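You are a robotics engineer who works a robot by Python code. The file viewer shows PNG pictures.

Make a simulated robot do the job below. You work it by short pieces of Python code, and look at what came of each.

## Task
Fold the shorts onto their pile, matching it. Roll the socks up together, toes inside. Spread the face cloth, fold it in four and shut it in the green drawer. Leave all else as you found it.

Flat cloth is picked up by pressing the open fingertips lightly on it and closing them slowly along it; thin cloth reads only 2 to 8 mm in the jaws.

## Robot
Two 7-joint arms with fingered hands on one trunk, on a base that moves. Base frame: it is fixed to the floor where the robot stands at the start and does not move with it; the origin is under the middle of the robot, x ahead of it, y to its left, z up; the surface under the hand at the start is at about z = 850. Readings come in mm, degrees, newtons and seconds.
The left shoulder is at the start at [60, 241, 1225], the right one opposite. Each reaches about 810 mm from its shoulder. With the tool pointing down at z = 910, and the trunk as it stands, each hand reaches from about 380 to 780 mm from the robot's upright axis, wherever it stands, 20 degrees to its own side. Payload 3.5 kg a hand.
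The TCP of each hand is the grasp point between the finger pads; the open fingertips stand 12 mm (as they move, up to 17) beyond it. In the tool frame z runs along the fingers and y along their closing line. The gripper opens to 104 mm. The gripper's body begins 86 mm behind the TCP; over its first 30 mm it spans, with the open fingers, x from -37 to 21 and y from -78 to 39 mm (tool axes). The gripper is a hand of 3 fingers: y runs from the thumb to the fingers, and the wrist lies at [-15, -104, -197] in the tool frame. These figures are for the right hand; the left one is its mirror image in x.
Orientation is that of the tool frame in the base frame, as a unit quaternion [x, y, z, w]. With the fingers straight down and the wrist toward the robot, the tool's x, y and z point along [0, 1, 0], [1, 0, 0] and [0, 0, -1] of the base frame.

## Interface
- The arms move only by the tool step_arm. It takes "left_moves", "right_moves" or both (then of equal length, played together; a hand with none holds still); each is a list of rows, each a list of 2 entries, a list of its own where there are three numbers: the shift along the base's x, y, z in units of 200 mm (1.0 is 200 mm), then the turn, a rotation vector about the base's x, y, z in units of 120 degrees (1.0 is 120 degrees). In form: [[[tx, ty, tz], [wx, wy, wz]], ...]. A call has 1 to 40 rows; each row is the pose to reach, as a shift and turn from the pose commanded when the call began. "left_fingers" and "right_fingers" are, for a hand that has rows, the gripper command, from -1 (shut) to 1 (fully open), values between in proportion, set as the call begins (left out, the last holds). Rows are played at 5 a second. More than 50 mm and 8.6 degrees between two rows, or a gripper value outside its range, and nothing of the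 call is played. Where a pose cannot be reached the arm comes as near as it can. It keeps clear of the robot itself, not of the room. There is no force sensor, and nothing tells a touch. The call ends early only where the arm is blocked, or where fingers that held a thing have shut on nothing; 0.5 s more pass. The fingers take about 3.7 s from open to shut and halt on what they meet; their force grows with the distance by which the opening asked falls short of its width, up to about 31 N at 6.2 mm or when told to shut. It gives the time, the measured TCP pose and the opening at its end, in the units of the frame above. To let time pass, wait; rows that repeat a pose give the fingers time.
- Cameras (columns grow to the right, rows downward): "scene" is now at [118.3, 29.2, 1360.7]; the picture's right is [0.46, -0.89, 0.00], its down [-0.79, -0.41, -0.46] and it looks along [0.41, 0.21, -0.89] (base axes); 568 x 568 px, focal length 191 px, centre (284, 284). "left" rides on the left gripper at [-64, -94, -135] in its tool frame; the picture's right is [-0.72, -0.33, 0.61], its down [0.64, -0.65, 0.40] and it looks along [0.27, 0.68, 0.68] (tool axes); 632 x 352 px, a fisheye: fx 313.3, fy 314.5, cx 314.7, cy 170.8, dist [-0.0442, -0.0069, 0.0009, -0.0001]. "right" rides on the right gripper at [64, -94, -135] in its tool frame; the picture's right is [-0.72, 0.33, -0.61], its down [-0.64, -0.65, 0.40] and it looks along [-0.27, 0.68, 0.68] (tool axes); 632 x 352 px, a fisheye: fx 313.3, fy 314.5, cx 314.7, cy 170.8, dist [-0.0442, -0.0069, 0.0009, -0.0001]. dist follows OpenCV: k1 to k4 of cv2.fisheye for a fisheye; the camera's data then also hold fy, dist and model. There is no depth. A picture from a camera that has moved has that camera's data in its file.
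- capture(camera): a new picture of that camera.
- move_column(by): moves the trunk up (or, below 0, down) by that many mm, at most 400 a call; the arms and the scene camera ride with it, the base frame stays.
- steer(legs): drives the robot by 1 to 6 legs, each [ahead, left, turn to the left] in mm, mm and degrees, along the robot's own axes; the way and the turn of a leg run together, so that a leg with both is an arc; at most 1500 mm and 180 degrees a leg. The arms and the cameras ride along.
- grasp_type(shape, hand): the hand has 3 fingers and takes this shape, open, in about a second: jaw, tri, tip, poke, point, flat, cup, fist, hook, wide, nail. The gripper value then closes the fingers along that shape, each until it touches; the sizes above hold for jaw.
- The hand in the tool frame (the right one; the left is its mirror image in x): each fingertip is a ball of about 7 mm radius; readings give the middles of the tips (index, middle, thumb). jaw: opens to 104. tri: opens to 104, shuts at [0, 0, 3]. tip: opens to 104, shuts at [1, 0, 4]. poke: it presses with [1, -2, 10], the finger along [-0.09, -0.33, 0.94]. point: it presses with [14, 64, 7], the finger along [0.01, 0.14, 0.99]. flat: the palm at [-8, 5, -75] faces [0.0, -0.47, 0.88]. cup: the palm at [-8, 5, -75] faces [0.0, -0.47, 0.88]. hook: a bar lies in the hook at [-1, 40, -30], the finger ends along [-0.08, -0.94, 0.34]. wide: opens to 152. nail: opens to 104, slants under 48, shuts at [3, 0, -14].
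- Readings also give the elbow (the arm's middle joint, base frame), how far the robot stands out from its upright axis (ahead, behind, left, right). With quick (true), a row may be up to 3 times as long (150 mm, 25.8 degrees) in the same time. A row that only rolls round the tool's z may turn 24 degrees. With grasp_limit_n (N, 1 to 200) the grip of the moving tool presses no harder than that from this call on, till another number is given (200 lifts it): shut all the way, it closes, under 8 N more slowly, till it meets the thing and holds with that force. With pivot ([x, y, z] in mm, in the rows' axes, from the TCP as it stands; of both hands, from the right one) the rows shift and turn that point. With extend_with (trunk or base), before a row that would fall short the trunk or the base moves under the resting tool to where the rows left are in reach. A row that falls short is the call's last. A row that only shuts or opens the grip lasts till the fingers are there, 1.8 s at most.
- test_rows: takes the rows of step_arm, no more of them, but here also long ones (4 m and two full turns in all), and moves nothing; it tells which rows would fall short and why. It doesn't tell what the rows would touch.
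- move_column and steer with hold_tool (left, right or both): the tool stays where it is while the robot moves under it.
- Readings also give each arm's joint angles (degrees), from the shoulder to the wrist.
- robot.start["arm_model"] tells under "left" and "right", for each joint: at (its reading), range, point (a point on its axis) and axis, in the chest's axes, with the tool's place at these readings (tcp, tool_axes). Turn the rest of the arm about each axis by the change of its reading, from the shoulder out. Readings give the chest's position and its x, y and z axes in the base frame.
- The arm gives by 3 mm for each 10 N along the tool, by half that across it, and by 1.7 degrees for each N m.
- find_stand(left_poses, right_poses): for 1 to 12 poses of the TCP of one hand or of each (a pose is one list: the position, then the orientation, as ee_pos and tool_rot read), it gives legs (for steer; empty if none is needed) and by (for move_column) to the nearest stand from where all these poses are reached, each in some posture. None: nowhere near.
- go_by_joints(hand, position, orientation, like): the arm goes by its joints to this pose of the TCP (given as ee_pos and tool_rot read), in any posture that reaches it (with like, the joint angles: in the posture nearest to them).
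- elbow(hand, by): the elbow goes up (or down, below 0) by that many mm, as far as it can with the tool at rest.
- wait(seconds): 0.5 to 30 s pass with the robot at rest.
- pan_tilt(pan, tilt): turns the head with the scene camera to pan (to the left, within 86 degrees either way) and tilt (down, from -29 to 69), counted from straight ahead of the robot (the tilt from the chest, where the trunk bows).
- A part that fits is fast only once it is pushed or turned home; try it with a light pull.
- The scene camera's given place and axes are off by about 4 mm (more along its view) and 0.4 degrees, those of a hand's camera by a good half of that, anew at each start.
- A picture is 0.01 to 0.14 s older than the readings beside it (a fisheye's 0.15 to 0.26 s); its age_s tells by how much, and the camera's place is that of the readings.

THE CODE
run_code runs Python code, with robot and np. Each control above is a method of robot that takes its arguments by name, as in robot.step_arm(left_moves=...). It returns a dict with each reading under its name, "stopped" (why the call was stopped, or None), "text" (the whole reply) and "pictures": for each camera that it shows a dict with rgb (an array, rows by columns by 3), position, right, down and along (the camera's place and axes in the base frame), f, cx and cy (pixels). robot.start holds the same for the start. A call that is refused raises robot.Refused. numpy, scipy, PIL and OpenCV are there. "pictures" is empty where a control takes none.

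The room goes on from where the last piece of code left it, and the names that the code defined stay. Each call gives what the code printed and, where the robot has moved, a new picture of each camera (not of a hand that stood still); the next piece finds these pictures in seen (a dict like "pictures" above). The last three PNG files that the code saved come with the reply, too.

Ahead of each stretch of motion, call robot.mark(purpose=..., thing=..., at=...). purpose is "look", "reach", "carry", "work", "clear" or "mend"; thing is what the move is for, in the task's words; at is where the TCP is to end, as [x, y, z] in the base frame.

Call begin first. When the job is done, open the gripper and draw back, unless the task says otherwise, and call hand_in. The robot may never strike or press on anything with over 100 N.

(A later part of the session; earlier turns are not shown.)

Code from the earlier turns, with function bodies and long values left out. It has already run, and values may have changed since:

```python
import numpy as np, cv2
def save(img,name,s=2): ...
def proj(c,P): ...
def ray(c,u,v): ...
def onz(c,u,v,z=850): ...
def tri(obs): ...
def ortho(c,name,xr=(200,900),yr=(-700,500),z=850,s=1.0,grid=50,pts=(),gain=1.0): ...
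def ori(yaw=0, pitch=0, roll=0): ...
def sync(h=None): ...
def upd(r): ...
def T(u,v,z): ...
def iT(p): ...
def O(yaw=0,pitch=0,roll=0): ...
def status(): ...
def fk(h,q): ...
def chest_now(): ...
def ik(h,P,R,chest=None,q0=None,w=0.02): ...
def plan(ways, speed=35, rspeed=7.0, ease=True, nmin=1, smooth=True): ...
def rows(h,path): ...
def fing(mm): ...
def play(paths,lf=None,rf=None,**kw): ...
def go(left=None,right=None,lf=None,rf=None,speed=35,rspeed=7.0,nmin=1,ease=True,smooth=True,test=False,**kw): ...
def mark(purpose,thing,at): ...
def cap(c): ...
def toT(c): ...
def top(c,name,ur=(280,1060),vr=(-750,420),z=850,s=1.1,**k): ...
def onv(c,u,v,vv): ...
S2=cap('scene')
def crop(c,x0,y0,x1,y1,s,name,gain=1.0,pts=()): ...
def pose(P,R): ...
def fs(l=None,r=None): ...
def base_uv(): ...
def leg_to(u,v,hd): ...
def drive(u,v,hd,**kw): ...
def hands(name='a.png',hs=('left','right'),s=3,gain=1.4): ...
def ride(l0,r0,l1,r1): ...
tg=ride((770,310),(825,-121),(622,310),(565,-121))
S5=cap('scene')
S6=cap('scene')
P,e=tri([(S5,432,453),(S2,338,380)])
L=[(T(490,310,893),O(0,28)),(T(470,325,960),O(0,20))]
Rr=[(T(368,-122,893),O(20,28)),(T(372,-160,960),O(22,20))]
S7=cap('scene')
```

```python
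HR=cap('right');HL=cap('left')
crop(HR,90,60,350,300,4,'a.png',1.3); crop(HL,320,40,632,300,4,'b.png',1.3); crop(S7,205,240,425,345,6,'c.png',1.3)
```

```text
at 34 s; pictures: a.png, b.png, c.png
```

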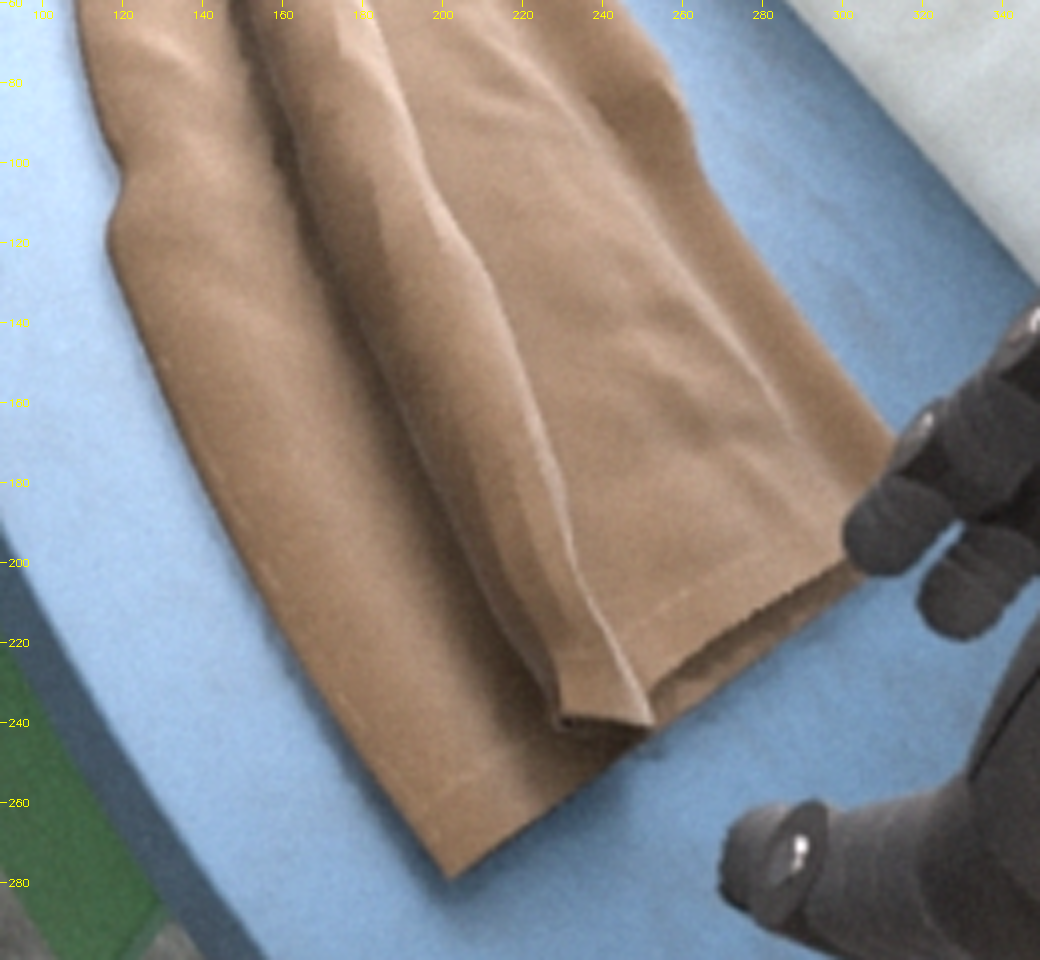

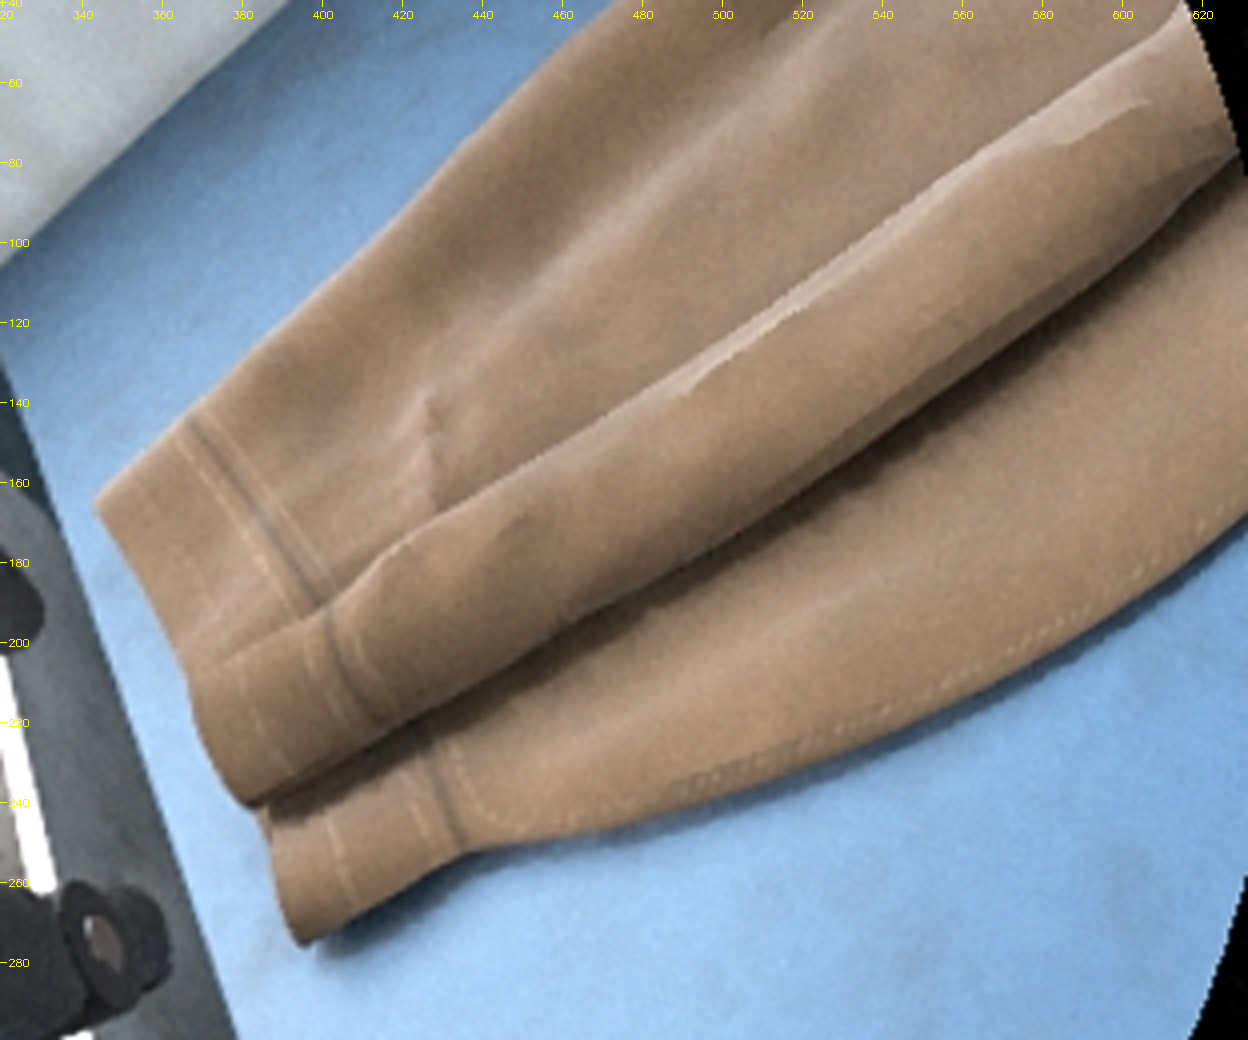

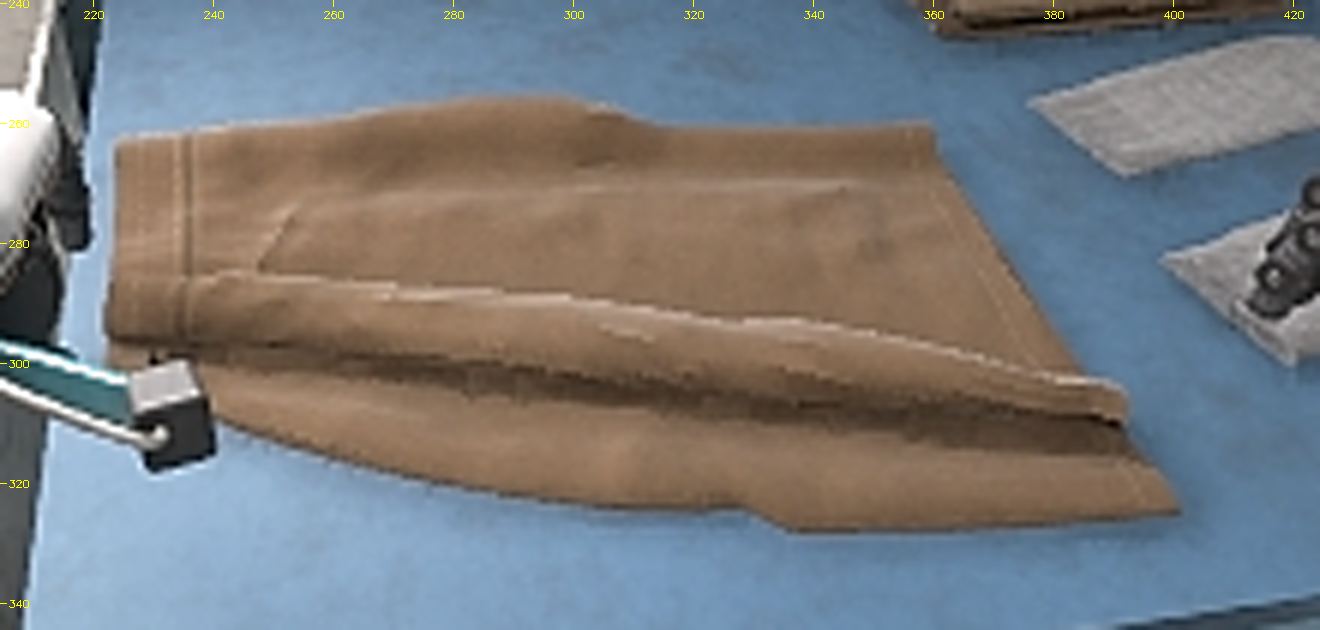

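```python
def tr(name,*obs):
    P,e=tri(list(obs)); print(name,iT(P).round(1),np.round(e,1)); return P
tr('rim hem tip',(HR,252.5,240.5),(S7,392,304))
tr('rim hem fold',(HR,229.5,238),(S7,392,309))
tr('low hem corner',(HR,202,279),(S7,401,324.5))
tr('rim waist tip',(HL,367,209),(S7,223,286))
tr('rim waist fold',(HL,381,241),(S7,222,295))
tr('waist centre',(HL,343.5,165),(S7,224,263.5))
tr('notch',(HR,119.5,104),(S7,329,324.5))
print('low waist corner',iT(onz(HL,395,276,853)).round(), 'low hem corner',iT(onz(HR,202,279,853)).round())
for z in (865,875,885):
    print(z,'L',[iT(onz(HL,*p,z))[:2].round().tolist() for p in [(420,174),(500,130),(560,83),(614,43)]],'R',[iT(onz(HR,*p,z))[:2].round().tolist() for p in [(184,65),(197,104),(214,135),(228,180)]],'S',[iT(onz(S7,*p,z))[:2].round().tolist() for p in [(243,285),(275,287),(300,289),(340,293),(365,298)]])
```

```text
rim hem tip [ 429.3 -140.4  869.8] [4.3 4.3]
rim hem fold [ 410.4 -128.4  870.3] [2.1 2.1]
low hem corner [ 374.2 -141.5  849.6] [3.4 3.4]
rim waist tip [503.2 310.3 929.2] [3.4 3.4]
rim waist fold [512.5 323.9 887.4] [2.8 2.8]
waist centre [641.1 327.  895.1] [1.4 1.4]
notch [402.   47.9 849.6] [3.2 3.2]
low waist corner [504. 334. 853.] low hem corner [ 376. -142.  853.]
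865 L [[578.0, 266.0], [547.0, 181.0], [531.0, 101.0], [504.0, 13.0]] R [[531.0, 102.0], [503.0, 26.0], [495.0, -22.0], [467.0, -78.0]] S [[565.0, 272.0], [542.0, 176.0], [522.0, 102.0], [489.0, -11.0], [460.0, -76.0]]
875 L [[566.0, 266.0], [536.0, 185.0], [521.0, 109.0], [495.0, 26.0]] R [[515.0, 88.0], [488.0, 17.0], [480.0, -29.0], [454.0, -82.0]] S [[554.0, 271.0], [532.0, 177.0], [513.0, 105.0], [481.0, -6.0], [452.0, -69.0]]
885 L [[553.0, 265.0], [525.0, 189.0], [511.0, 118.0], [486.0, 39.0]] R [[499.0, 75.0], [474.0, 8.0], [466.0, -36.0], [441.0, -86.0]] S [[544.0, 269.0], [522.0, 177.0], [504.0, 107.0], [472.0, -1.0], [444.0, -62.0]]
at 34 s; pictures: none, as the robot has not moved
```

```python
mark("mend","shorts",T(535,-20,871))
drive(38,215,0)
L=[(T(600,225,915),O(-80,3)),(T(603,215,871),O(-90,1))]; Rr=[(T(532,-35,915),O(80,3)),(T(535,-20,871),O(90,1))]
go(L,Rr,test=True)
```

```text
leg [86.6 -6.6  0.5]
t 35.6 stopped None base [10.5, 213.1, 7.6] uv [ 38. 210.] chest [ 113.  213. 1128.] pitch 11.5 travel [-222.0, 532.0] out [570.0, 240.0, 380.0, 580.0]
  left uvz [558.5 321.3 959.3] cmd [558.5 321.3 959.3] ypr [ 0.1 20.   0.1] open 42.6 q [49, 16, -39, 133, -1, -108, 42] elb [331. 517. 904.]
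  right uvz [ 463.4 -164.8  958.9] cmd [ 463.4 -164.8  958.9] ypr [22.3 20.  -0.1] open 42.2 q [43, 120, -54, 134, -52, 3, 149] elb [  78. -299. 1246.]
16 rows; every row is in reach
left fingertips at the last pose, as now bent (base frame): [[566.0, 263.0, 868.0], [583.0, 265.0, 868.0], [565.0, 320.0, 868.0]]
right fingertips at the last pose, as now bent (base frame): [[522.0, 77.0, 868.0], [539.0, 79.0, 868.0], [536.0, 21.0, 868.0]]
at 36 s; pictures: scene, right, left
```

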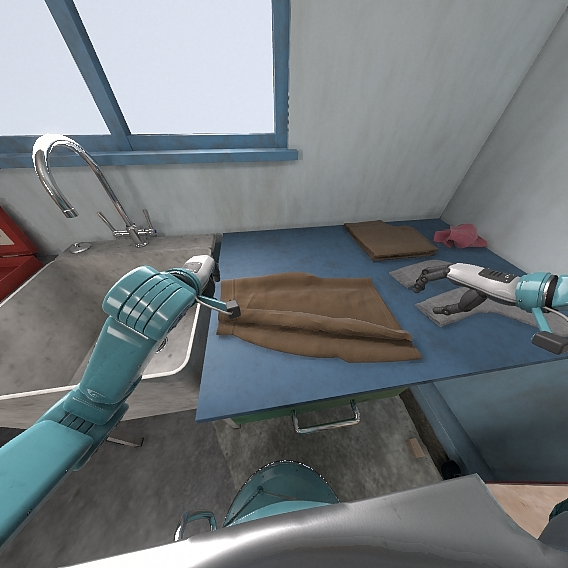

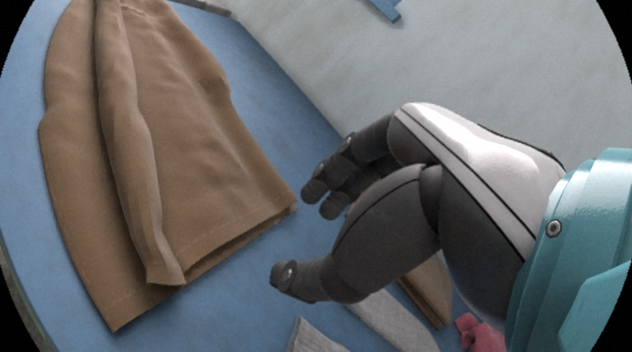

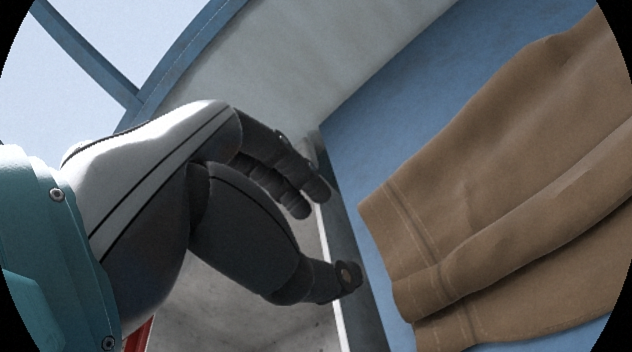

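```python
HR2=cap('right');HL2=cap('left')
tr('waist centre',(HL,343.5,165),(HL2,358,205));tr('rim waist tip',(HL,367,209),(HL2,392,283));tr('rim hem tip',(HR,252.5,240.5),(HR2,186,284));tr('low hem',(HR,202,279),(HR2,113,332))
L=[(T(592,225,915),O(-88,3)),(T(590,215,872),O(-100,1))]; Rr=[(T(518,-35,915),O(68,3)),(T(520,-20,872),O(75,1))]
go(L,Rr,lf=104,rf=104,speed=[35,15]); status()
S8=cap('scene'); top(S8,'b.png',z=858,ur=(280,800),vr=(-300,420),s=1.7,gain=1.3)
```

```text
waist centre [678.8 332.8 875.1] [0.9 0.9]
rim waist tip [557.  321.4 889.6] [0.3 0.3]
rim hem tip [ 444.9 -142.3  861.7] [0.9 0.9]
low hem [ 375.3 -142.3  853.6] [0. 0.]
t 40.5 stopped None base [10.9, 213.1, 7.6] uv [ 39. 210.] chest [ 113.  213. 1129.] pitch 11.4 travel [-222.0, 532.0] out [640.0, 240.0, 340.0, 560.0]
  left uvz [589.  214.8 873.2] cmd [590. 215. 872.] ypr [-100.     1.1    0. ] open 97.3 q [71, 8, -44, 69, 76, -90, -55] elb [403. 473. 990.]
  right uvz [519.6 -20.  873.2] cmd [520. -20. 872.] ypr [74.8  1.  -0.2] open 97.6 q [-48, 124, 38, 107, -42, 34, 119] elb [ 302. -268. 1200.]
at 41 s; pictures: scene, right, left, b.png
```

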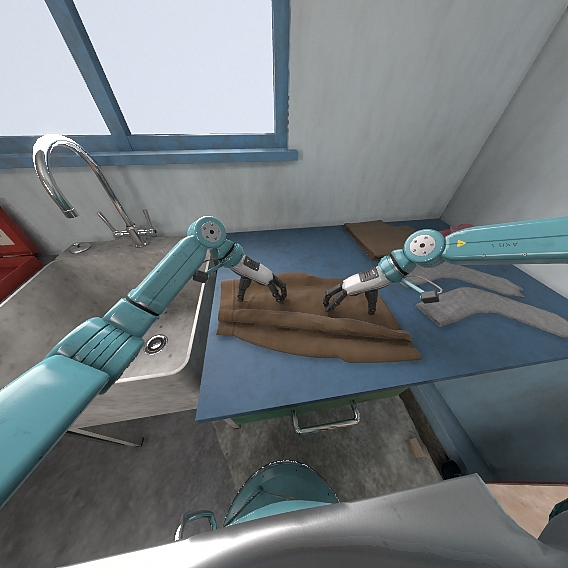

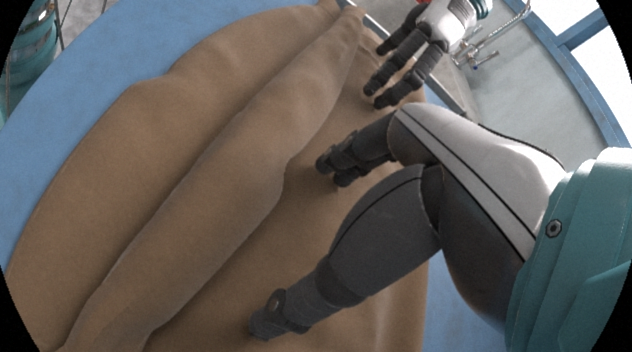

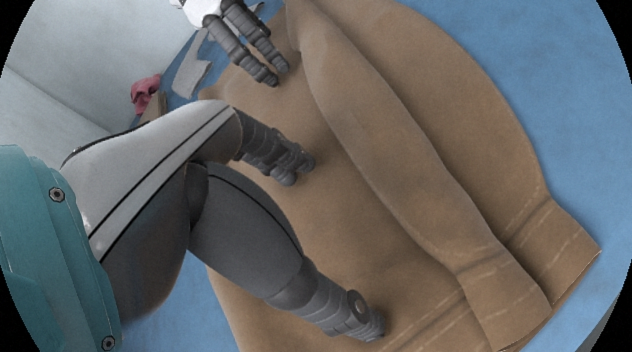

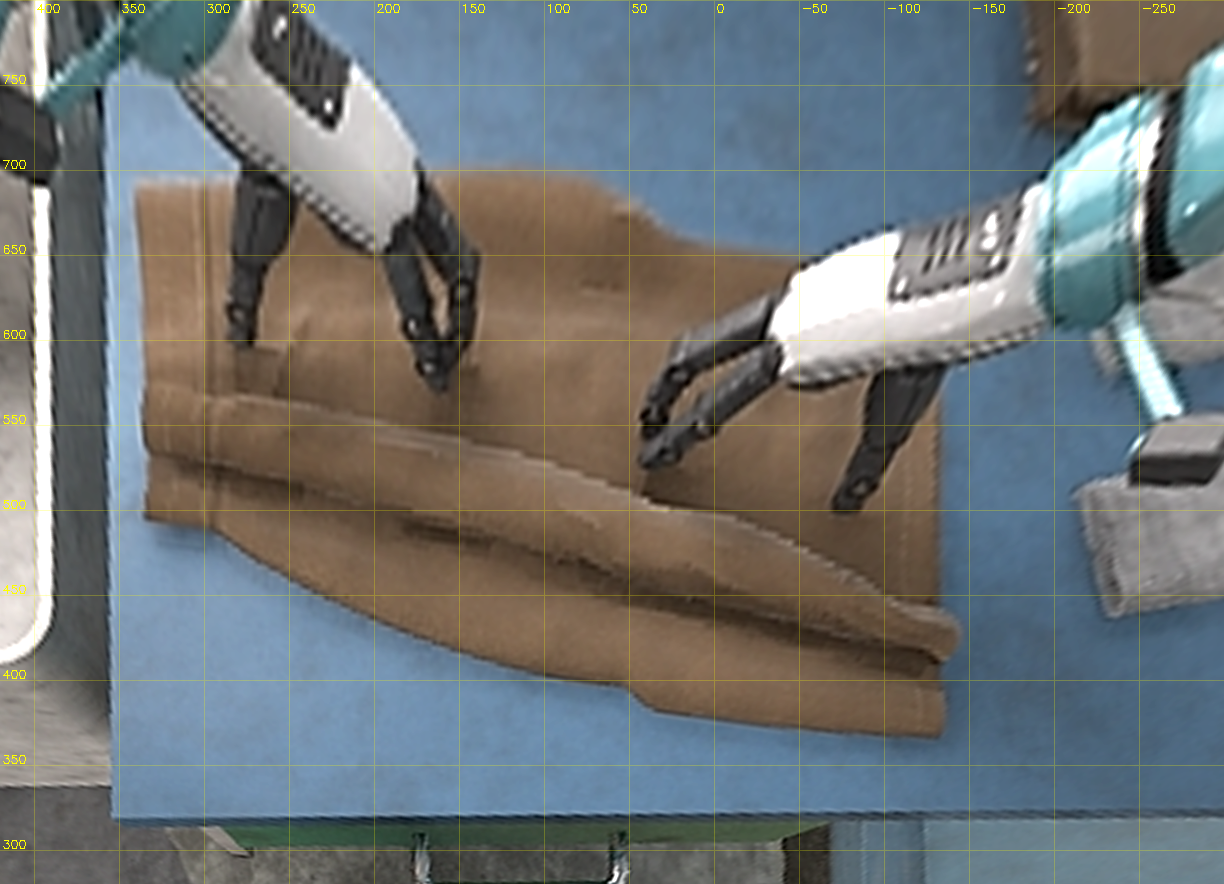

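```python
print(iT(robot.capture(camera='left').get('left_ee_pos',[0,0,0])))
mark("mend","shorts",T(400,-12,884))
go([(T(570,217,876),O(-100,1)),(T(530,220,879),O(-100,1))],[(T(500,-18,875),O(75,1)),(T(460,-15,878),O(75,1))],speed=14); status()
S8=cap('scene'); top(S8,'b.png',z=858,ur=(280,800),vr=(-300,420),s=1.7,gain=1.3)
```

```text
[0. 0. 0.]
t 44.9 stopped None base [10.9, 213.1, 7.6] uv [ 39. 210.] chest [ 113.  213. 1129.] pitch 11.4 travel [-222.0, 532.0] out [570.0, 240.0, 360.0, 580.0]
  left uvz [528.4 219.8 879.5] cmd [530. 220. 879.] ypr [-99.9   1.1   0. ] open 97.3 q [64, 13, -44, 90, 76, -91, -42] elb [381. 505. 960.]
  right uvz [459.2 -14.6 878.8] cmd [460. -15. 878.] ypr [74.8  1.  -0.2] open 97.6 q [-35, 119, 25, 122, -51, 28, 128] elb [ 265. -284. 1216.]
at 46 s; pictures: scene, right, left, b.png
```

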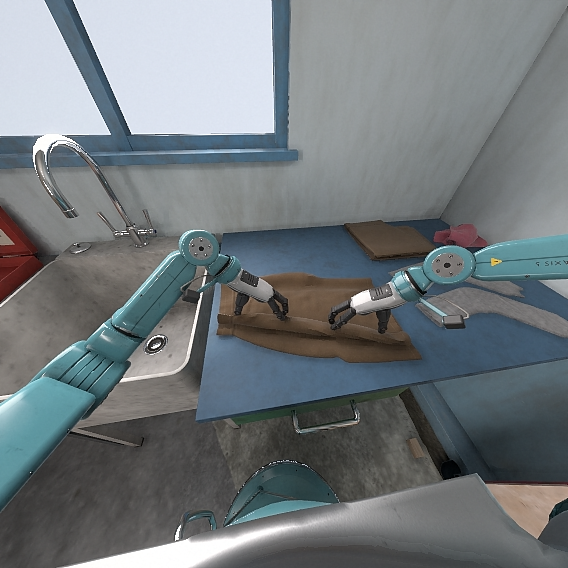

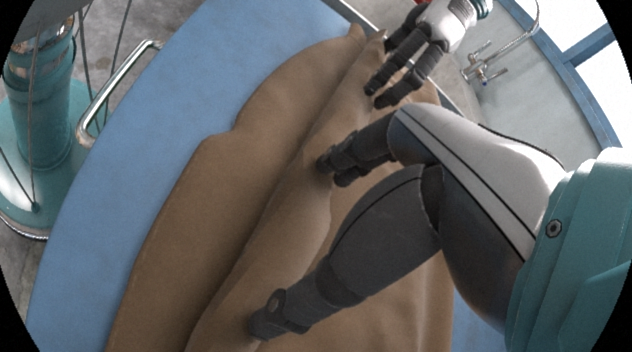

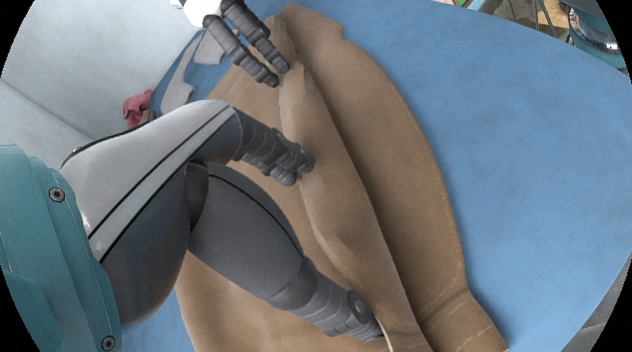

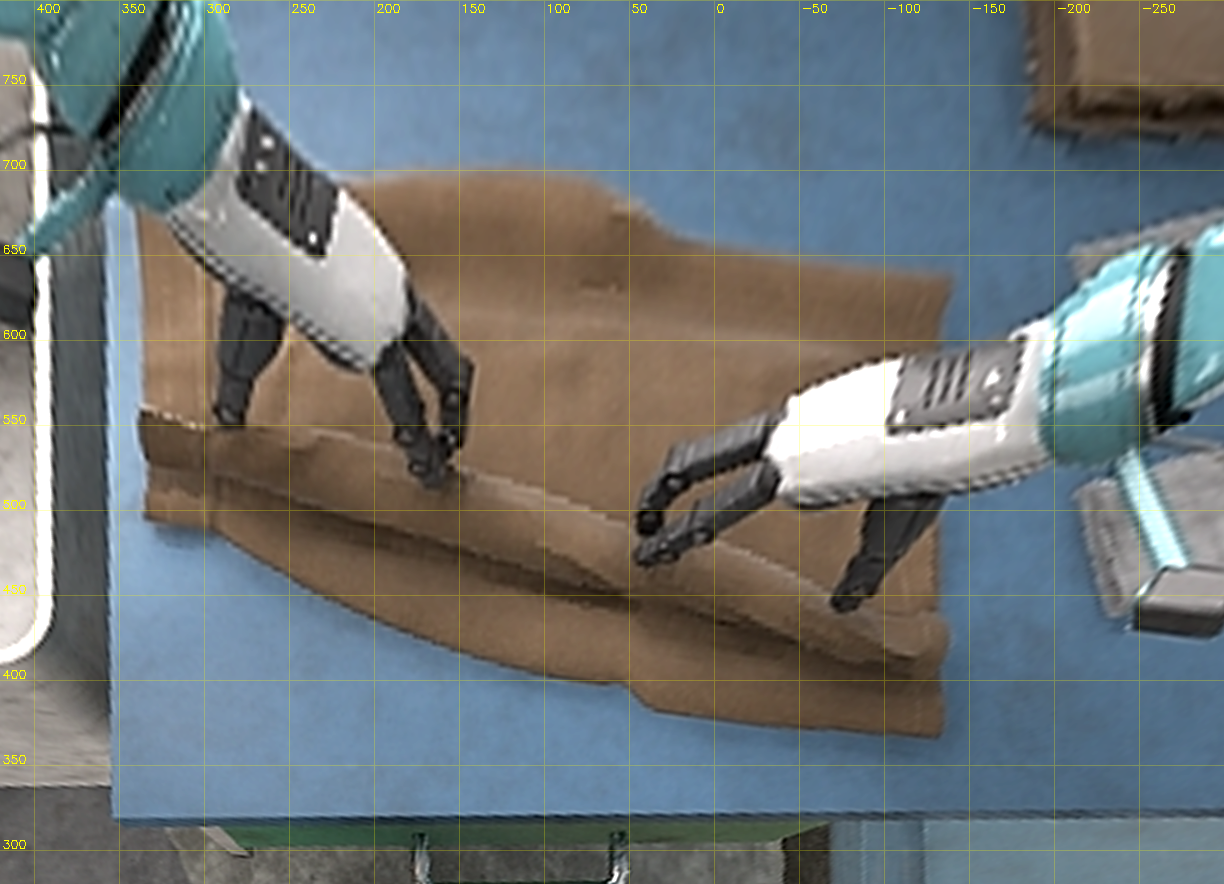

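```python
go([(T(524,220,875),O(-100,1)),(T(485,223,874),O(-100,1))],[(T(455,-15,874),O(75,1)),(T(418,-12,873),O(75,1))],speed=9); status()
S8=cap('scene'); top(S8,'b.png',z=858,ur=(280,800),vr=(-300,420),s=1.7,gain=1.3)
```

```text
t 49.5 stopped None base [10.9, 213.1, 7.6] uv [ 39. 210.] chest [ 113.  213. 1128.] pitch 11.4 travel [-222.0, 532.0] out [530.0, 240.0, 380.0, 580.0]
  left uvz [484.1 223.1 874.8] cmd [485. 223. 874.] ypr [-99.9   1.1   0. ] open 97.3 q [59, 17, -44, 102, 75, -91, -36] elb [364. 522. 941.]
  right uvz [416.7 -11.9 874.3] cmd [418. -12. 873.] ypr [74.8  1.  -0.2] open 97.6 q [-26, 117, 15, 132, -59, 24, 135] elb [ 242. -293. 1220.]
at 50 s; pictures: scene, right, left, b.png
```

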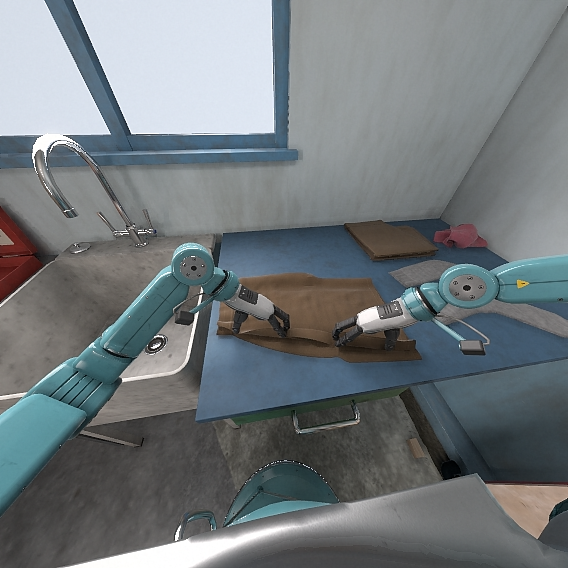

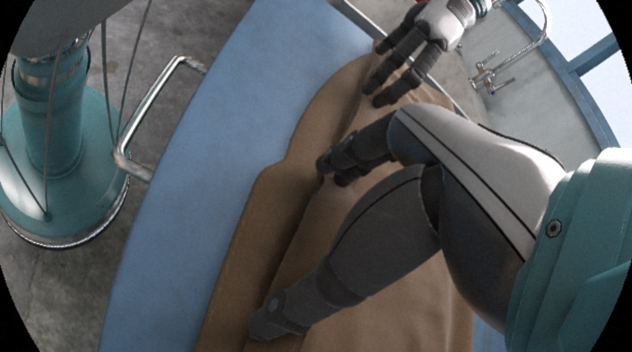

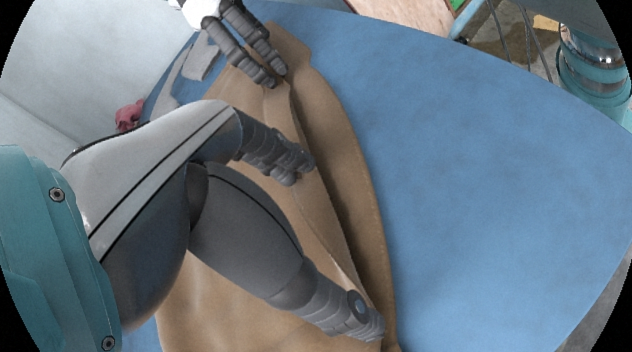

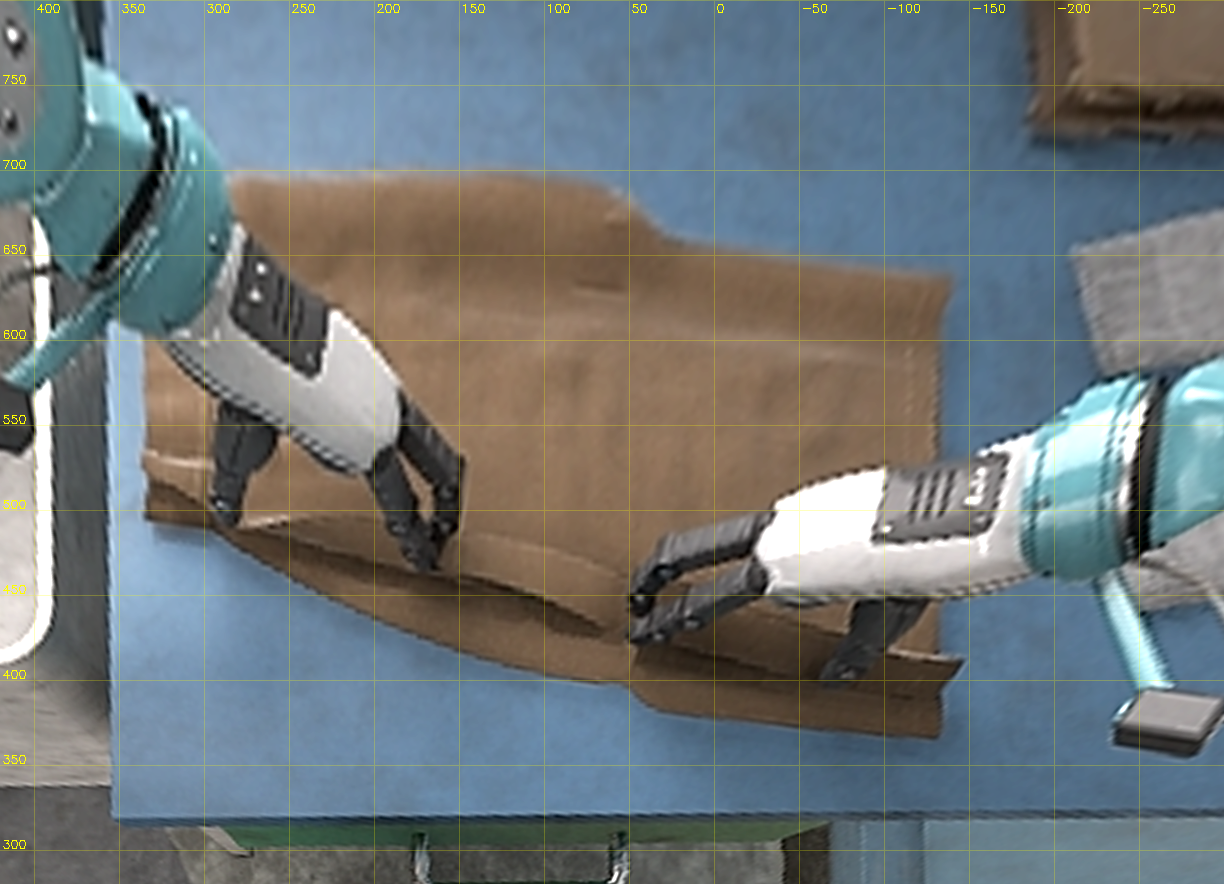

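```python
go([(T(445,224,873),O(-100,1)),(T(432,225,884),O(-100,1)),(T(470,240,935),O(-97,1))],[(T(388,-11,872),O(75,1)),(T(380,-11,884),O(75,1)),(T(410,-15,935),O(78,1))],speed=[10,10,25]); status()
S8=cap('scene'); top(S8,'b.png',z=858,ur=(280,800),vr=(-300,420),s=1.7,gain=1.3)
```

```text
t 54.5 stopped None base [10.9, 213.1, 7.6] uv [ 39. 210.] chest [ 113.  213. 1128.] pitch 11.4 travel [-222.0, 532.0] out [500.0, 240.0, 390.0, 590.0]
  left uvz [468.5 240.4 936.3] cmd [470. 240. 935.] ypr [-97.    1.1  -0. ] open 97.3 q [64, 19, -40, 110, 80, -97, -25] elb [376. 534. 962.]
  right uvz [409.1 -15.1 936. ] cmd [410. -15. 935.] ypr [78.1  1.   0. ] open 97.6 q [-11, 114, 14, 133, -50, 37, 132] elb [ 209. -300. 1232.]
at 55 s; pictures: scene, right, left, b.png
```

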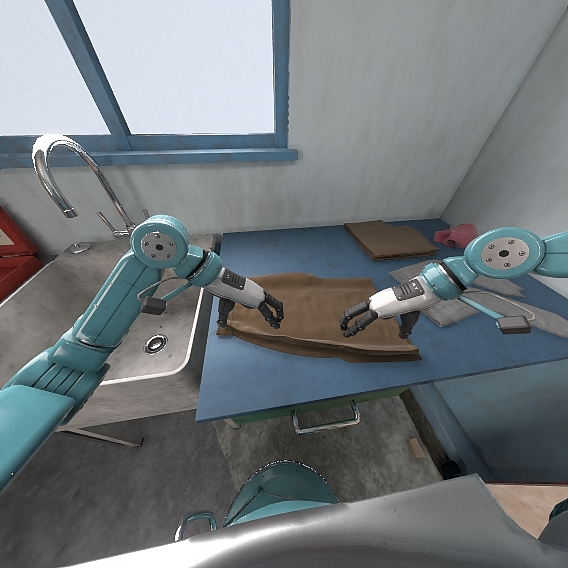

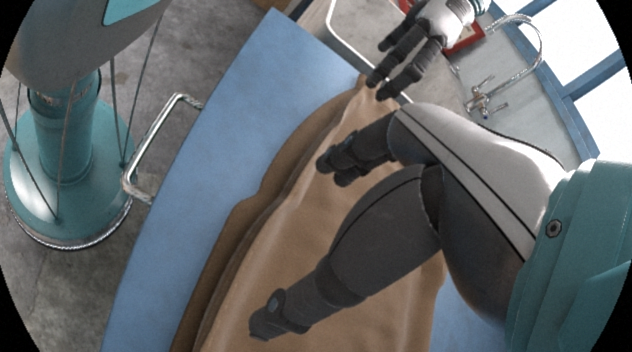

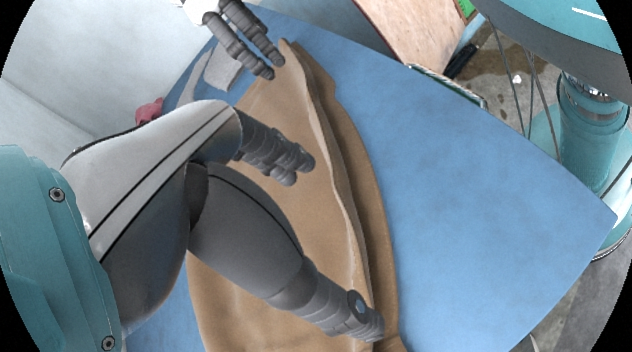

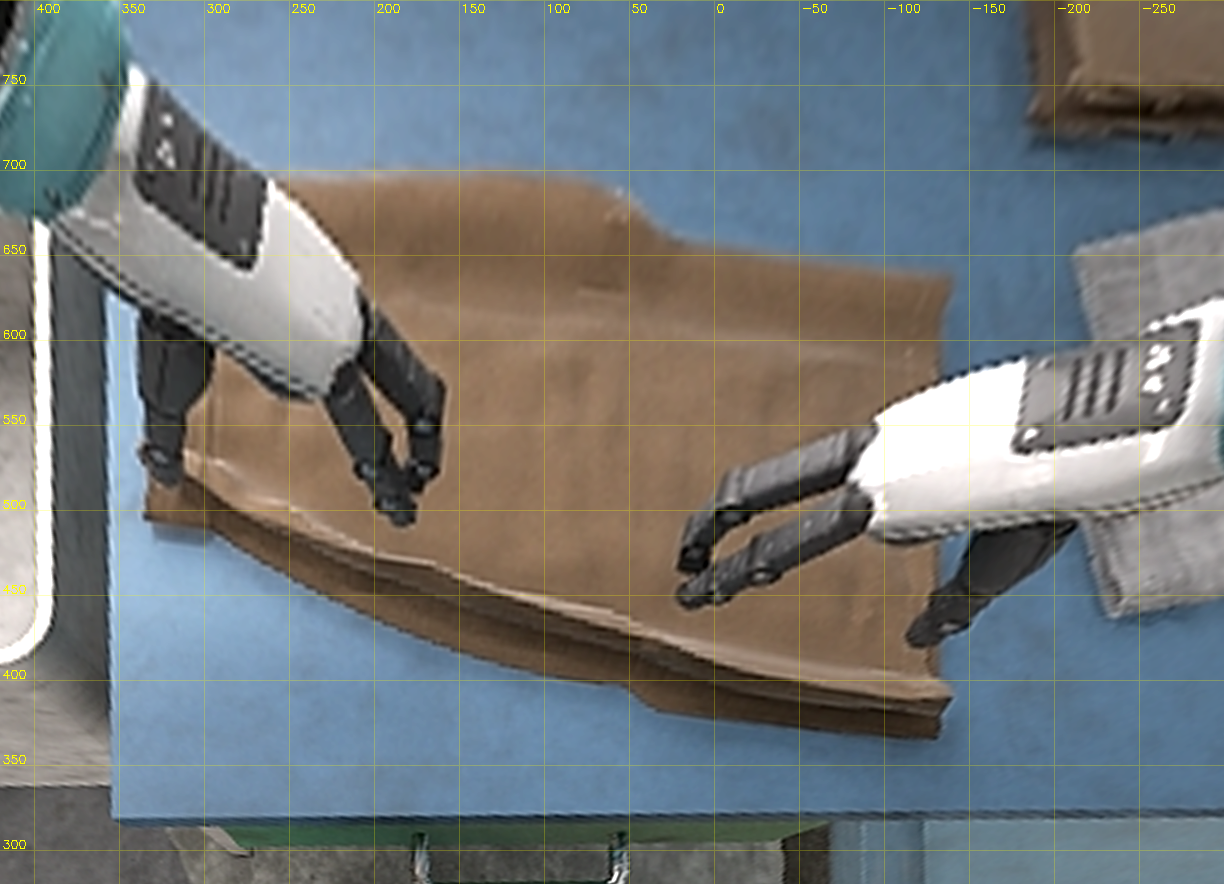

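```python
HR=cap('right');HL=cap('left')
crop(HR,150,50,410,352,3,'a.png',1.4); crop(HL,230,20,460,352,3,'b.png',1.3); crop(S8,205,260,435,375,6,'c.png',1.5)
tr('hem lip',(HL,283,39),(S8,419,347.5))
```

```text
hem lip [ 385.  -127.   879.8] [1.8 1.8]
at 57 s; pictures: a.png, b.png, c.png
```

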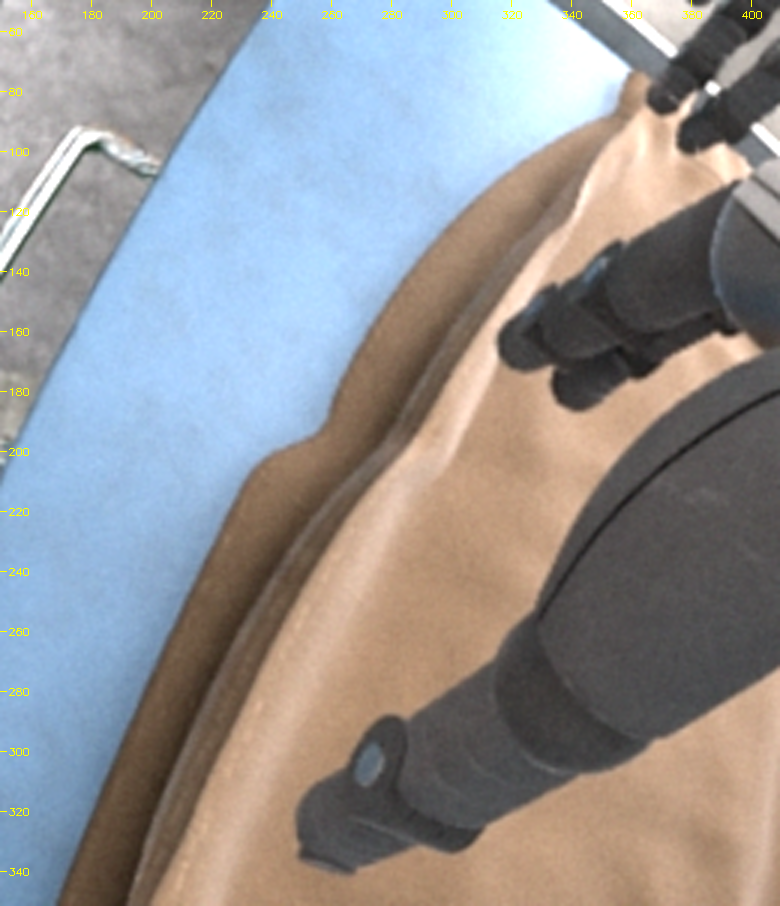

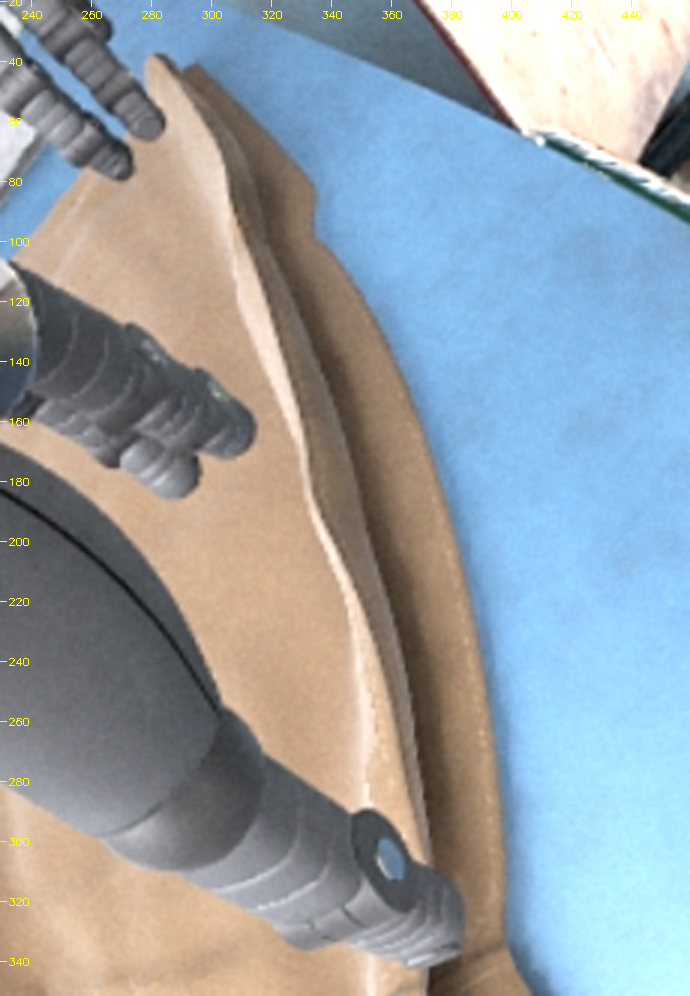

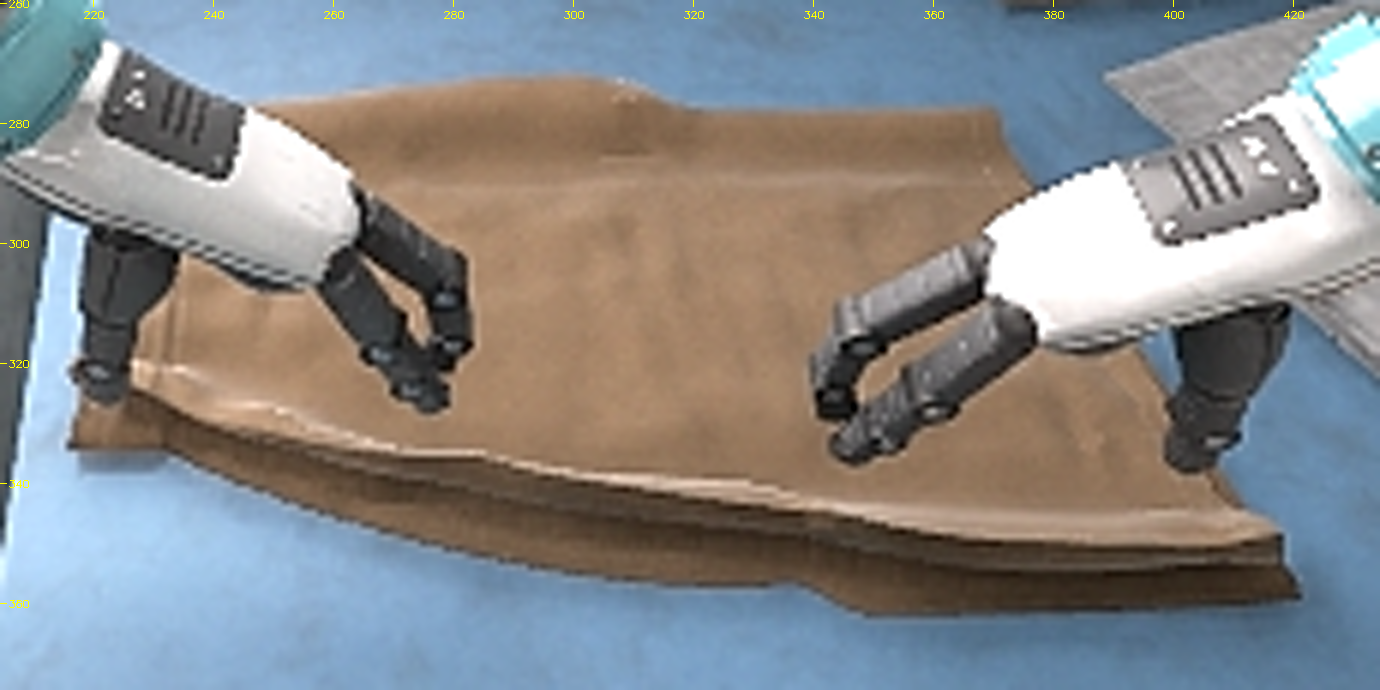

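```python
def plane(c,a,b):
    n=np.cross(ray(c,*a),ray(c,*b)); n/=np.linalg.norm(n); return n,n@c['position']
n1,d1=plane(S2,(365,365),(567,118)); n2,d2=plane(S5,(432,453),(567,432))
for z in (0,500,1000,1400):
    print(z,iT(np.linalg.solve(np.array([n1,n2,[0,0,1]]),[d1,d2,z])).round())
print(iT(onz(S5,432,453,0)).round(),iT(onz(S5,452,478,0)).round(),iT(onz(S5,437,441,0)).round(),iT(onz(S5,406,425,0)).round())
crop(S5,340,320,568,530,4,'a.png',1.2); crop(HL,330,0,632,200,4,'b.png',1.0)
```

```text
0 [   82. -1217.     0.]
500 [  95. -880.  500.]
1000 [ 109. -542. 1000.]
1400 [ 119. -273. 1400.]
[ 107. -542.    0.] [  13. -574.    0.] [ 146. -600.    0.] [ 232. -480.    0.]
at 57 s; pictures: a.png, b.png
```

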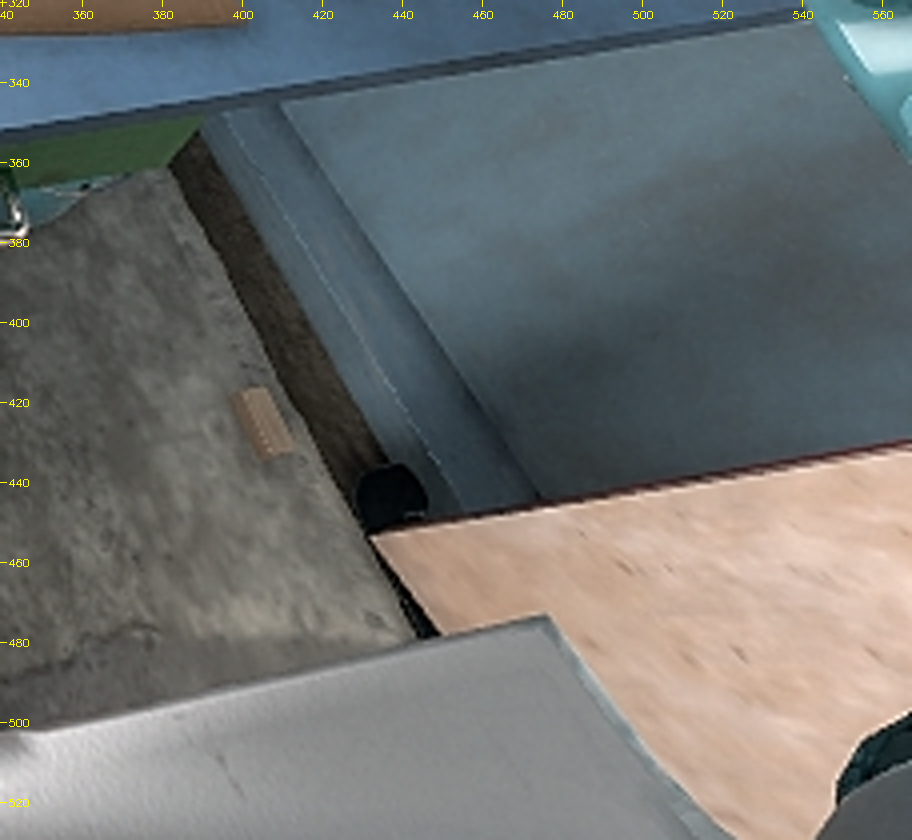

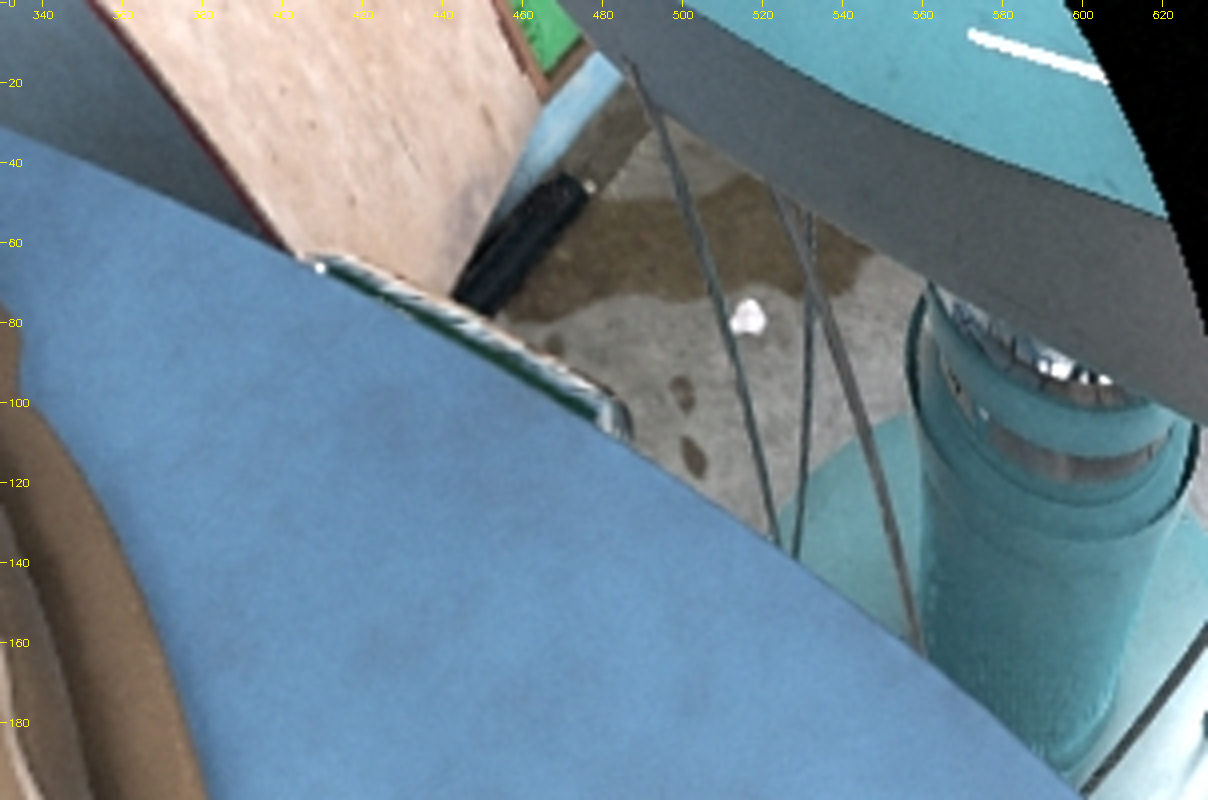

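```python
mark("reach","shorts",T(548,314,864))
drive(95,210,0)
L=[(T(640,300,925),O(-92,4)),(T(655,314,895),O(-90,5))]; Rr=[(T(530,270,925),O(88,-3)),(T(548,314,895),O(90,-4))]
go(L,Rr,test=True)
go(L,Rr,lf=45,rf=45,speed=[36,20]); status()
HR=cap('right');HL=cap('left')
top(HR,'a.png',ur=(440,740),vr=(180,420),s=3,z=858,gain=1.3,grid=20); top(HL,'b.png',ur=(440,740),vr=(180,420),s=3,z=858,gain=1.3,grid=20)
```

```text
leg [56.4  0.1 -0.1]
t 59.0 stopped None base [69.9, 219.0, 7.3] uv [ 98. 208.] chest [ 170.  213. 1128.] pitch 11.5 travel [-222.0, 532.0] out [500.0, 240.0, 390.0, 590.0]
  left uvz [525.5 239.5 935.8] cmd [525.5 239.5 935.8] ypr [-97.2   1.1  -0. ] open 97.3 q [64, 19, -40, 110, 80, -97, -25] elb [433. 533. 962.]
  right uvz [465.6 -15.6 935.7] cmd [465.6 -15.6 935.7] ypr [77.9  1.   0. ] open 97.6 q [-12, 114, 14, 133, -50, 37, 132] elb [ 265. -300. 1233.]
12 rows; right hand would fall short: row 7, 8, 9, 10, 11, 12 (row 7: joint 2, 7 at its end (1 is at the shoulder); short by 12.0 mm and 0.0 degrees; the last pose is in reach with the trunk moved by -200.0 mm; with extend_with the robot looks for a place from which the rows are in reach)
left fingertips at the last pose, as now bent (base frame): [[610.0, 339.0, 897.0], [627.0, 340.0, 896.0], [601.0, 455.0, 888.0]]
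right fingertips at the last pose, as now bent (base frame): [[489.0, 438.0, 888.0], [506.0, 443.0, 887.0], [510.0, 325.0, 897.0]]
t 61.4 stopped None base [70.1, 219.0, 7.3] uv [ 98. 208.] chest [ 170.  213. 1127.] pitch 11.5 travel [-222.0, 532.0] out [600.0, 240.0, 400.0, 450.0]
  left uvz [620.3 286.7 929.8] cmd [655. 314. 895.] ypr [-93.4   3.4  -0. ] open 44.2 q [68, 20, -36, 89, 82, -95, -42] elb [444. 543. 983.]
  right uvz [508.6 185.7 932.2] cmd [548. 314. 895.] ypr [84.5 -1.4  0.3] open 43.8 q [-56, 147, 66, 119, -73, 36, 172] elb [ 439. -171. 1216.]
at 61 s; pictures: scene, right, left, a.png, b.png
```

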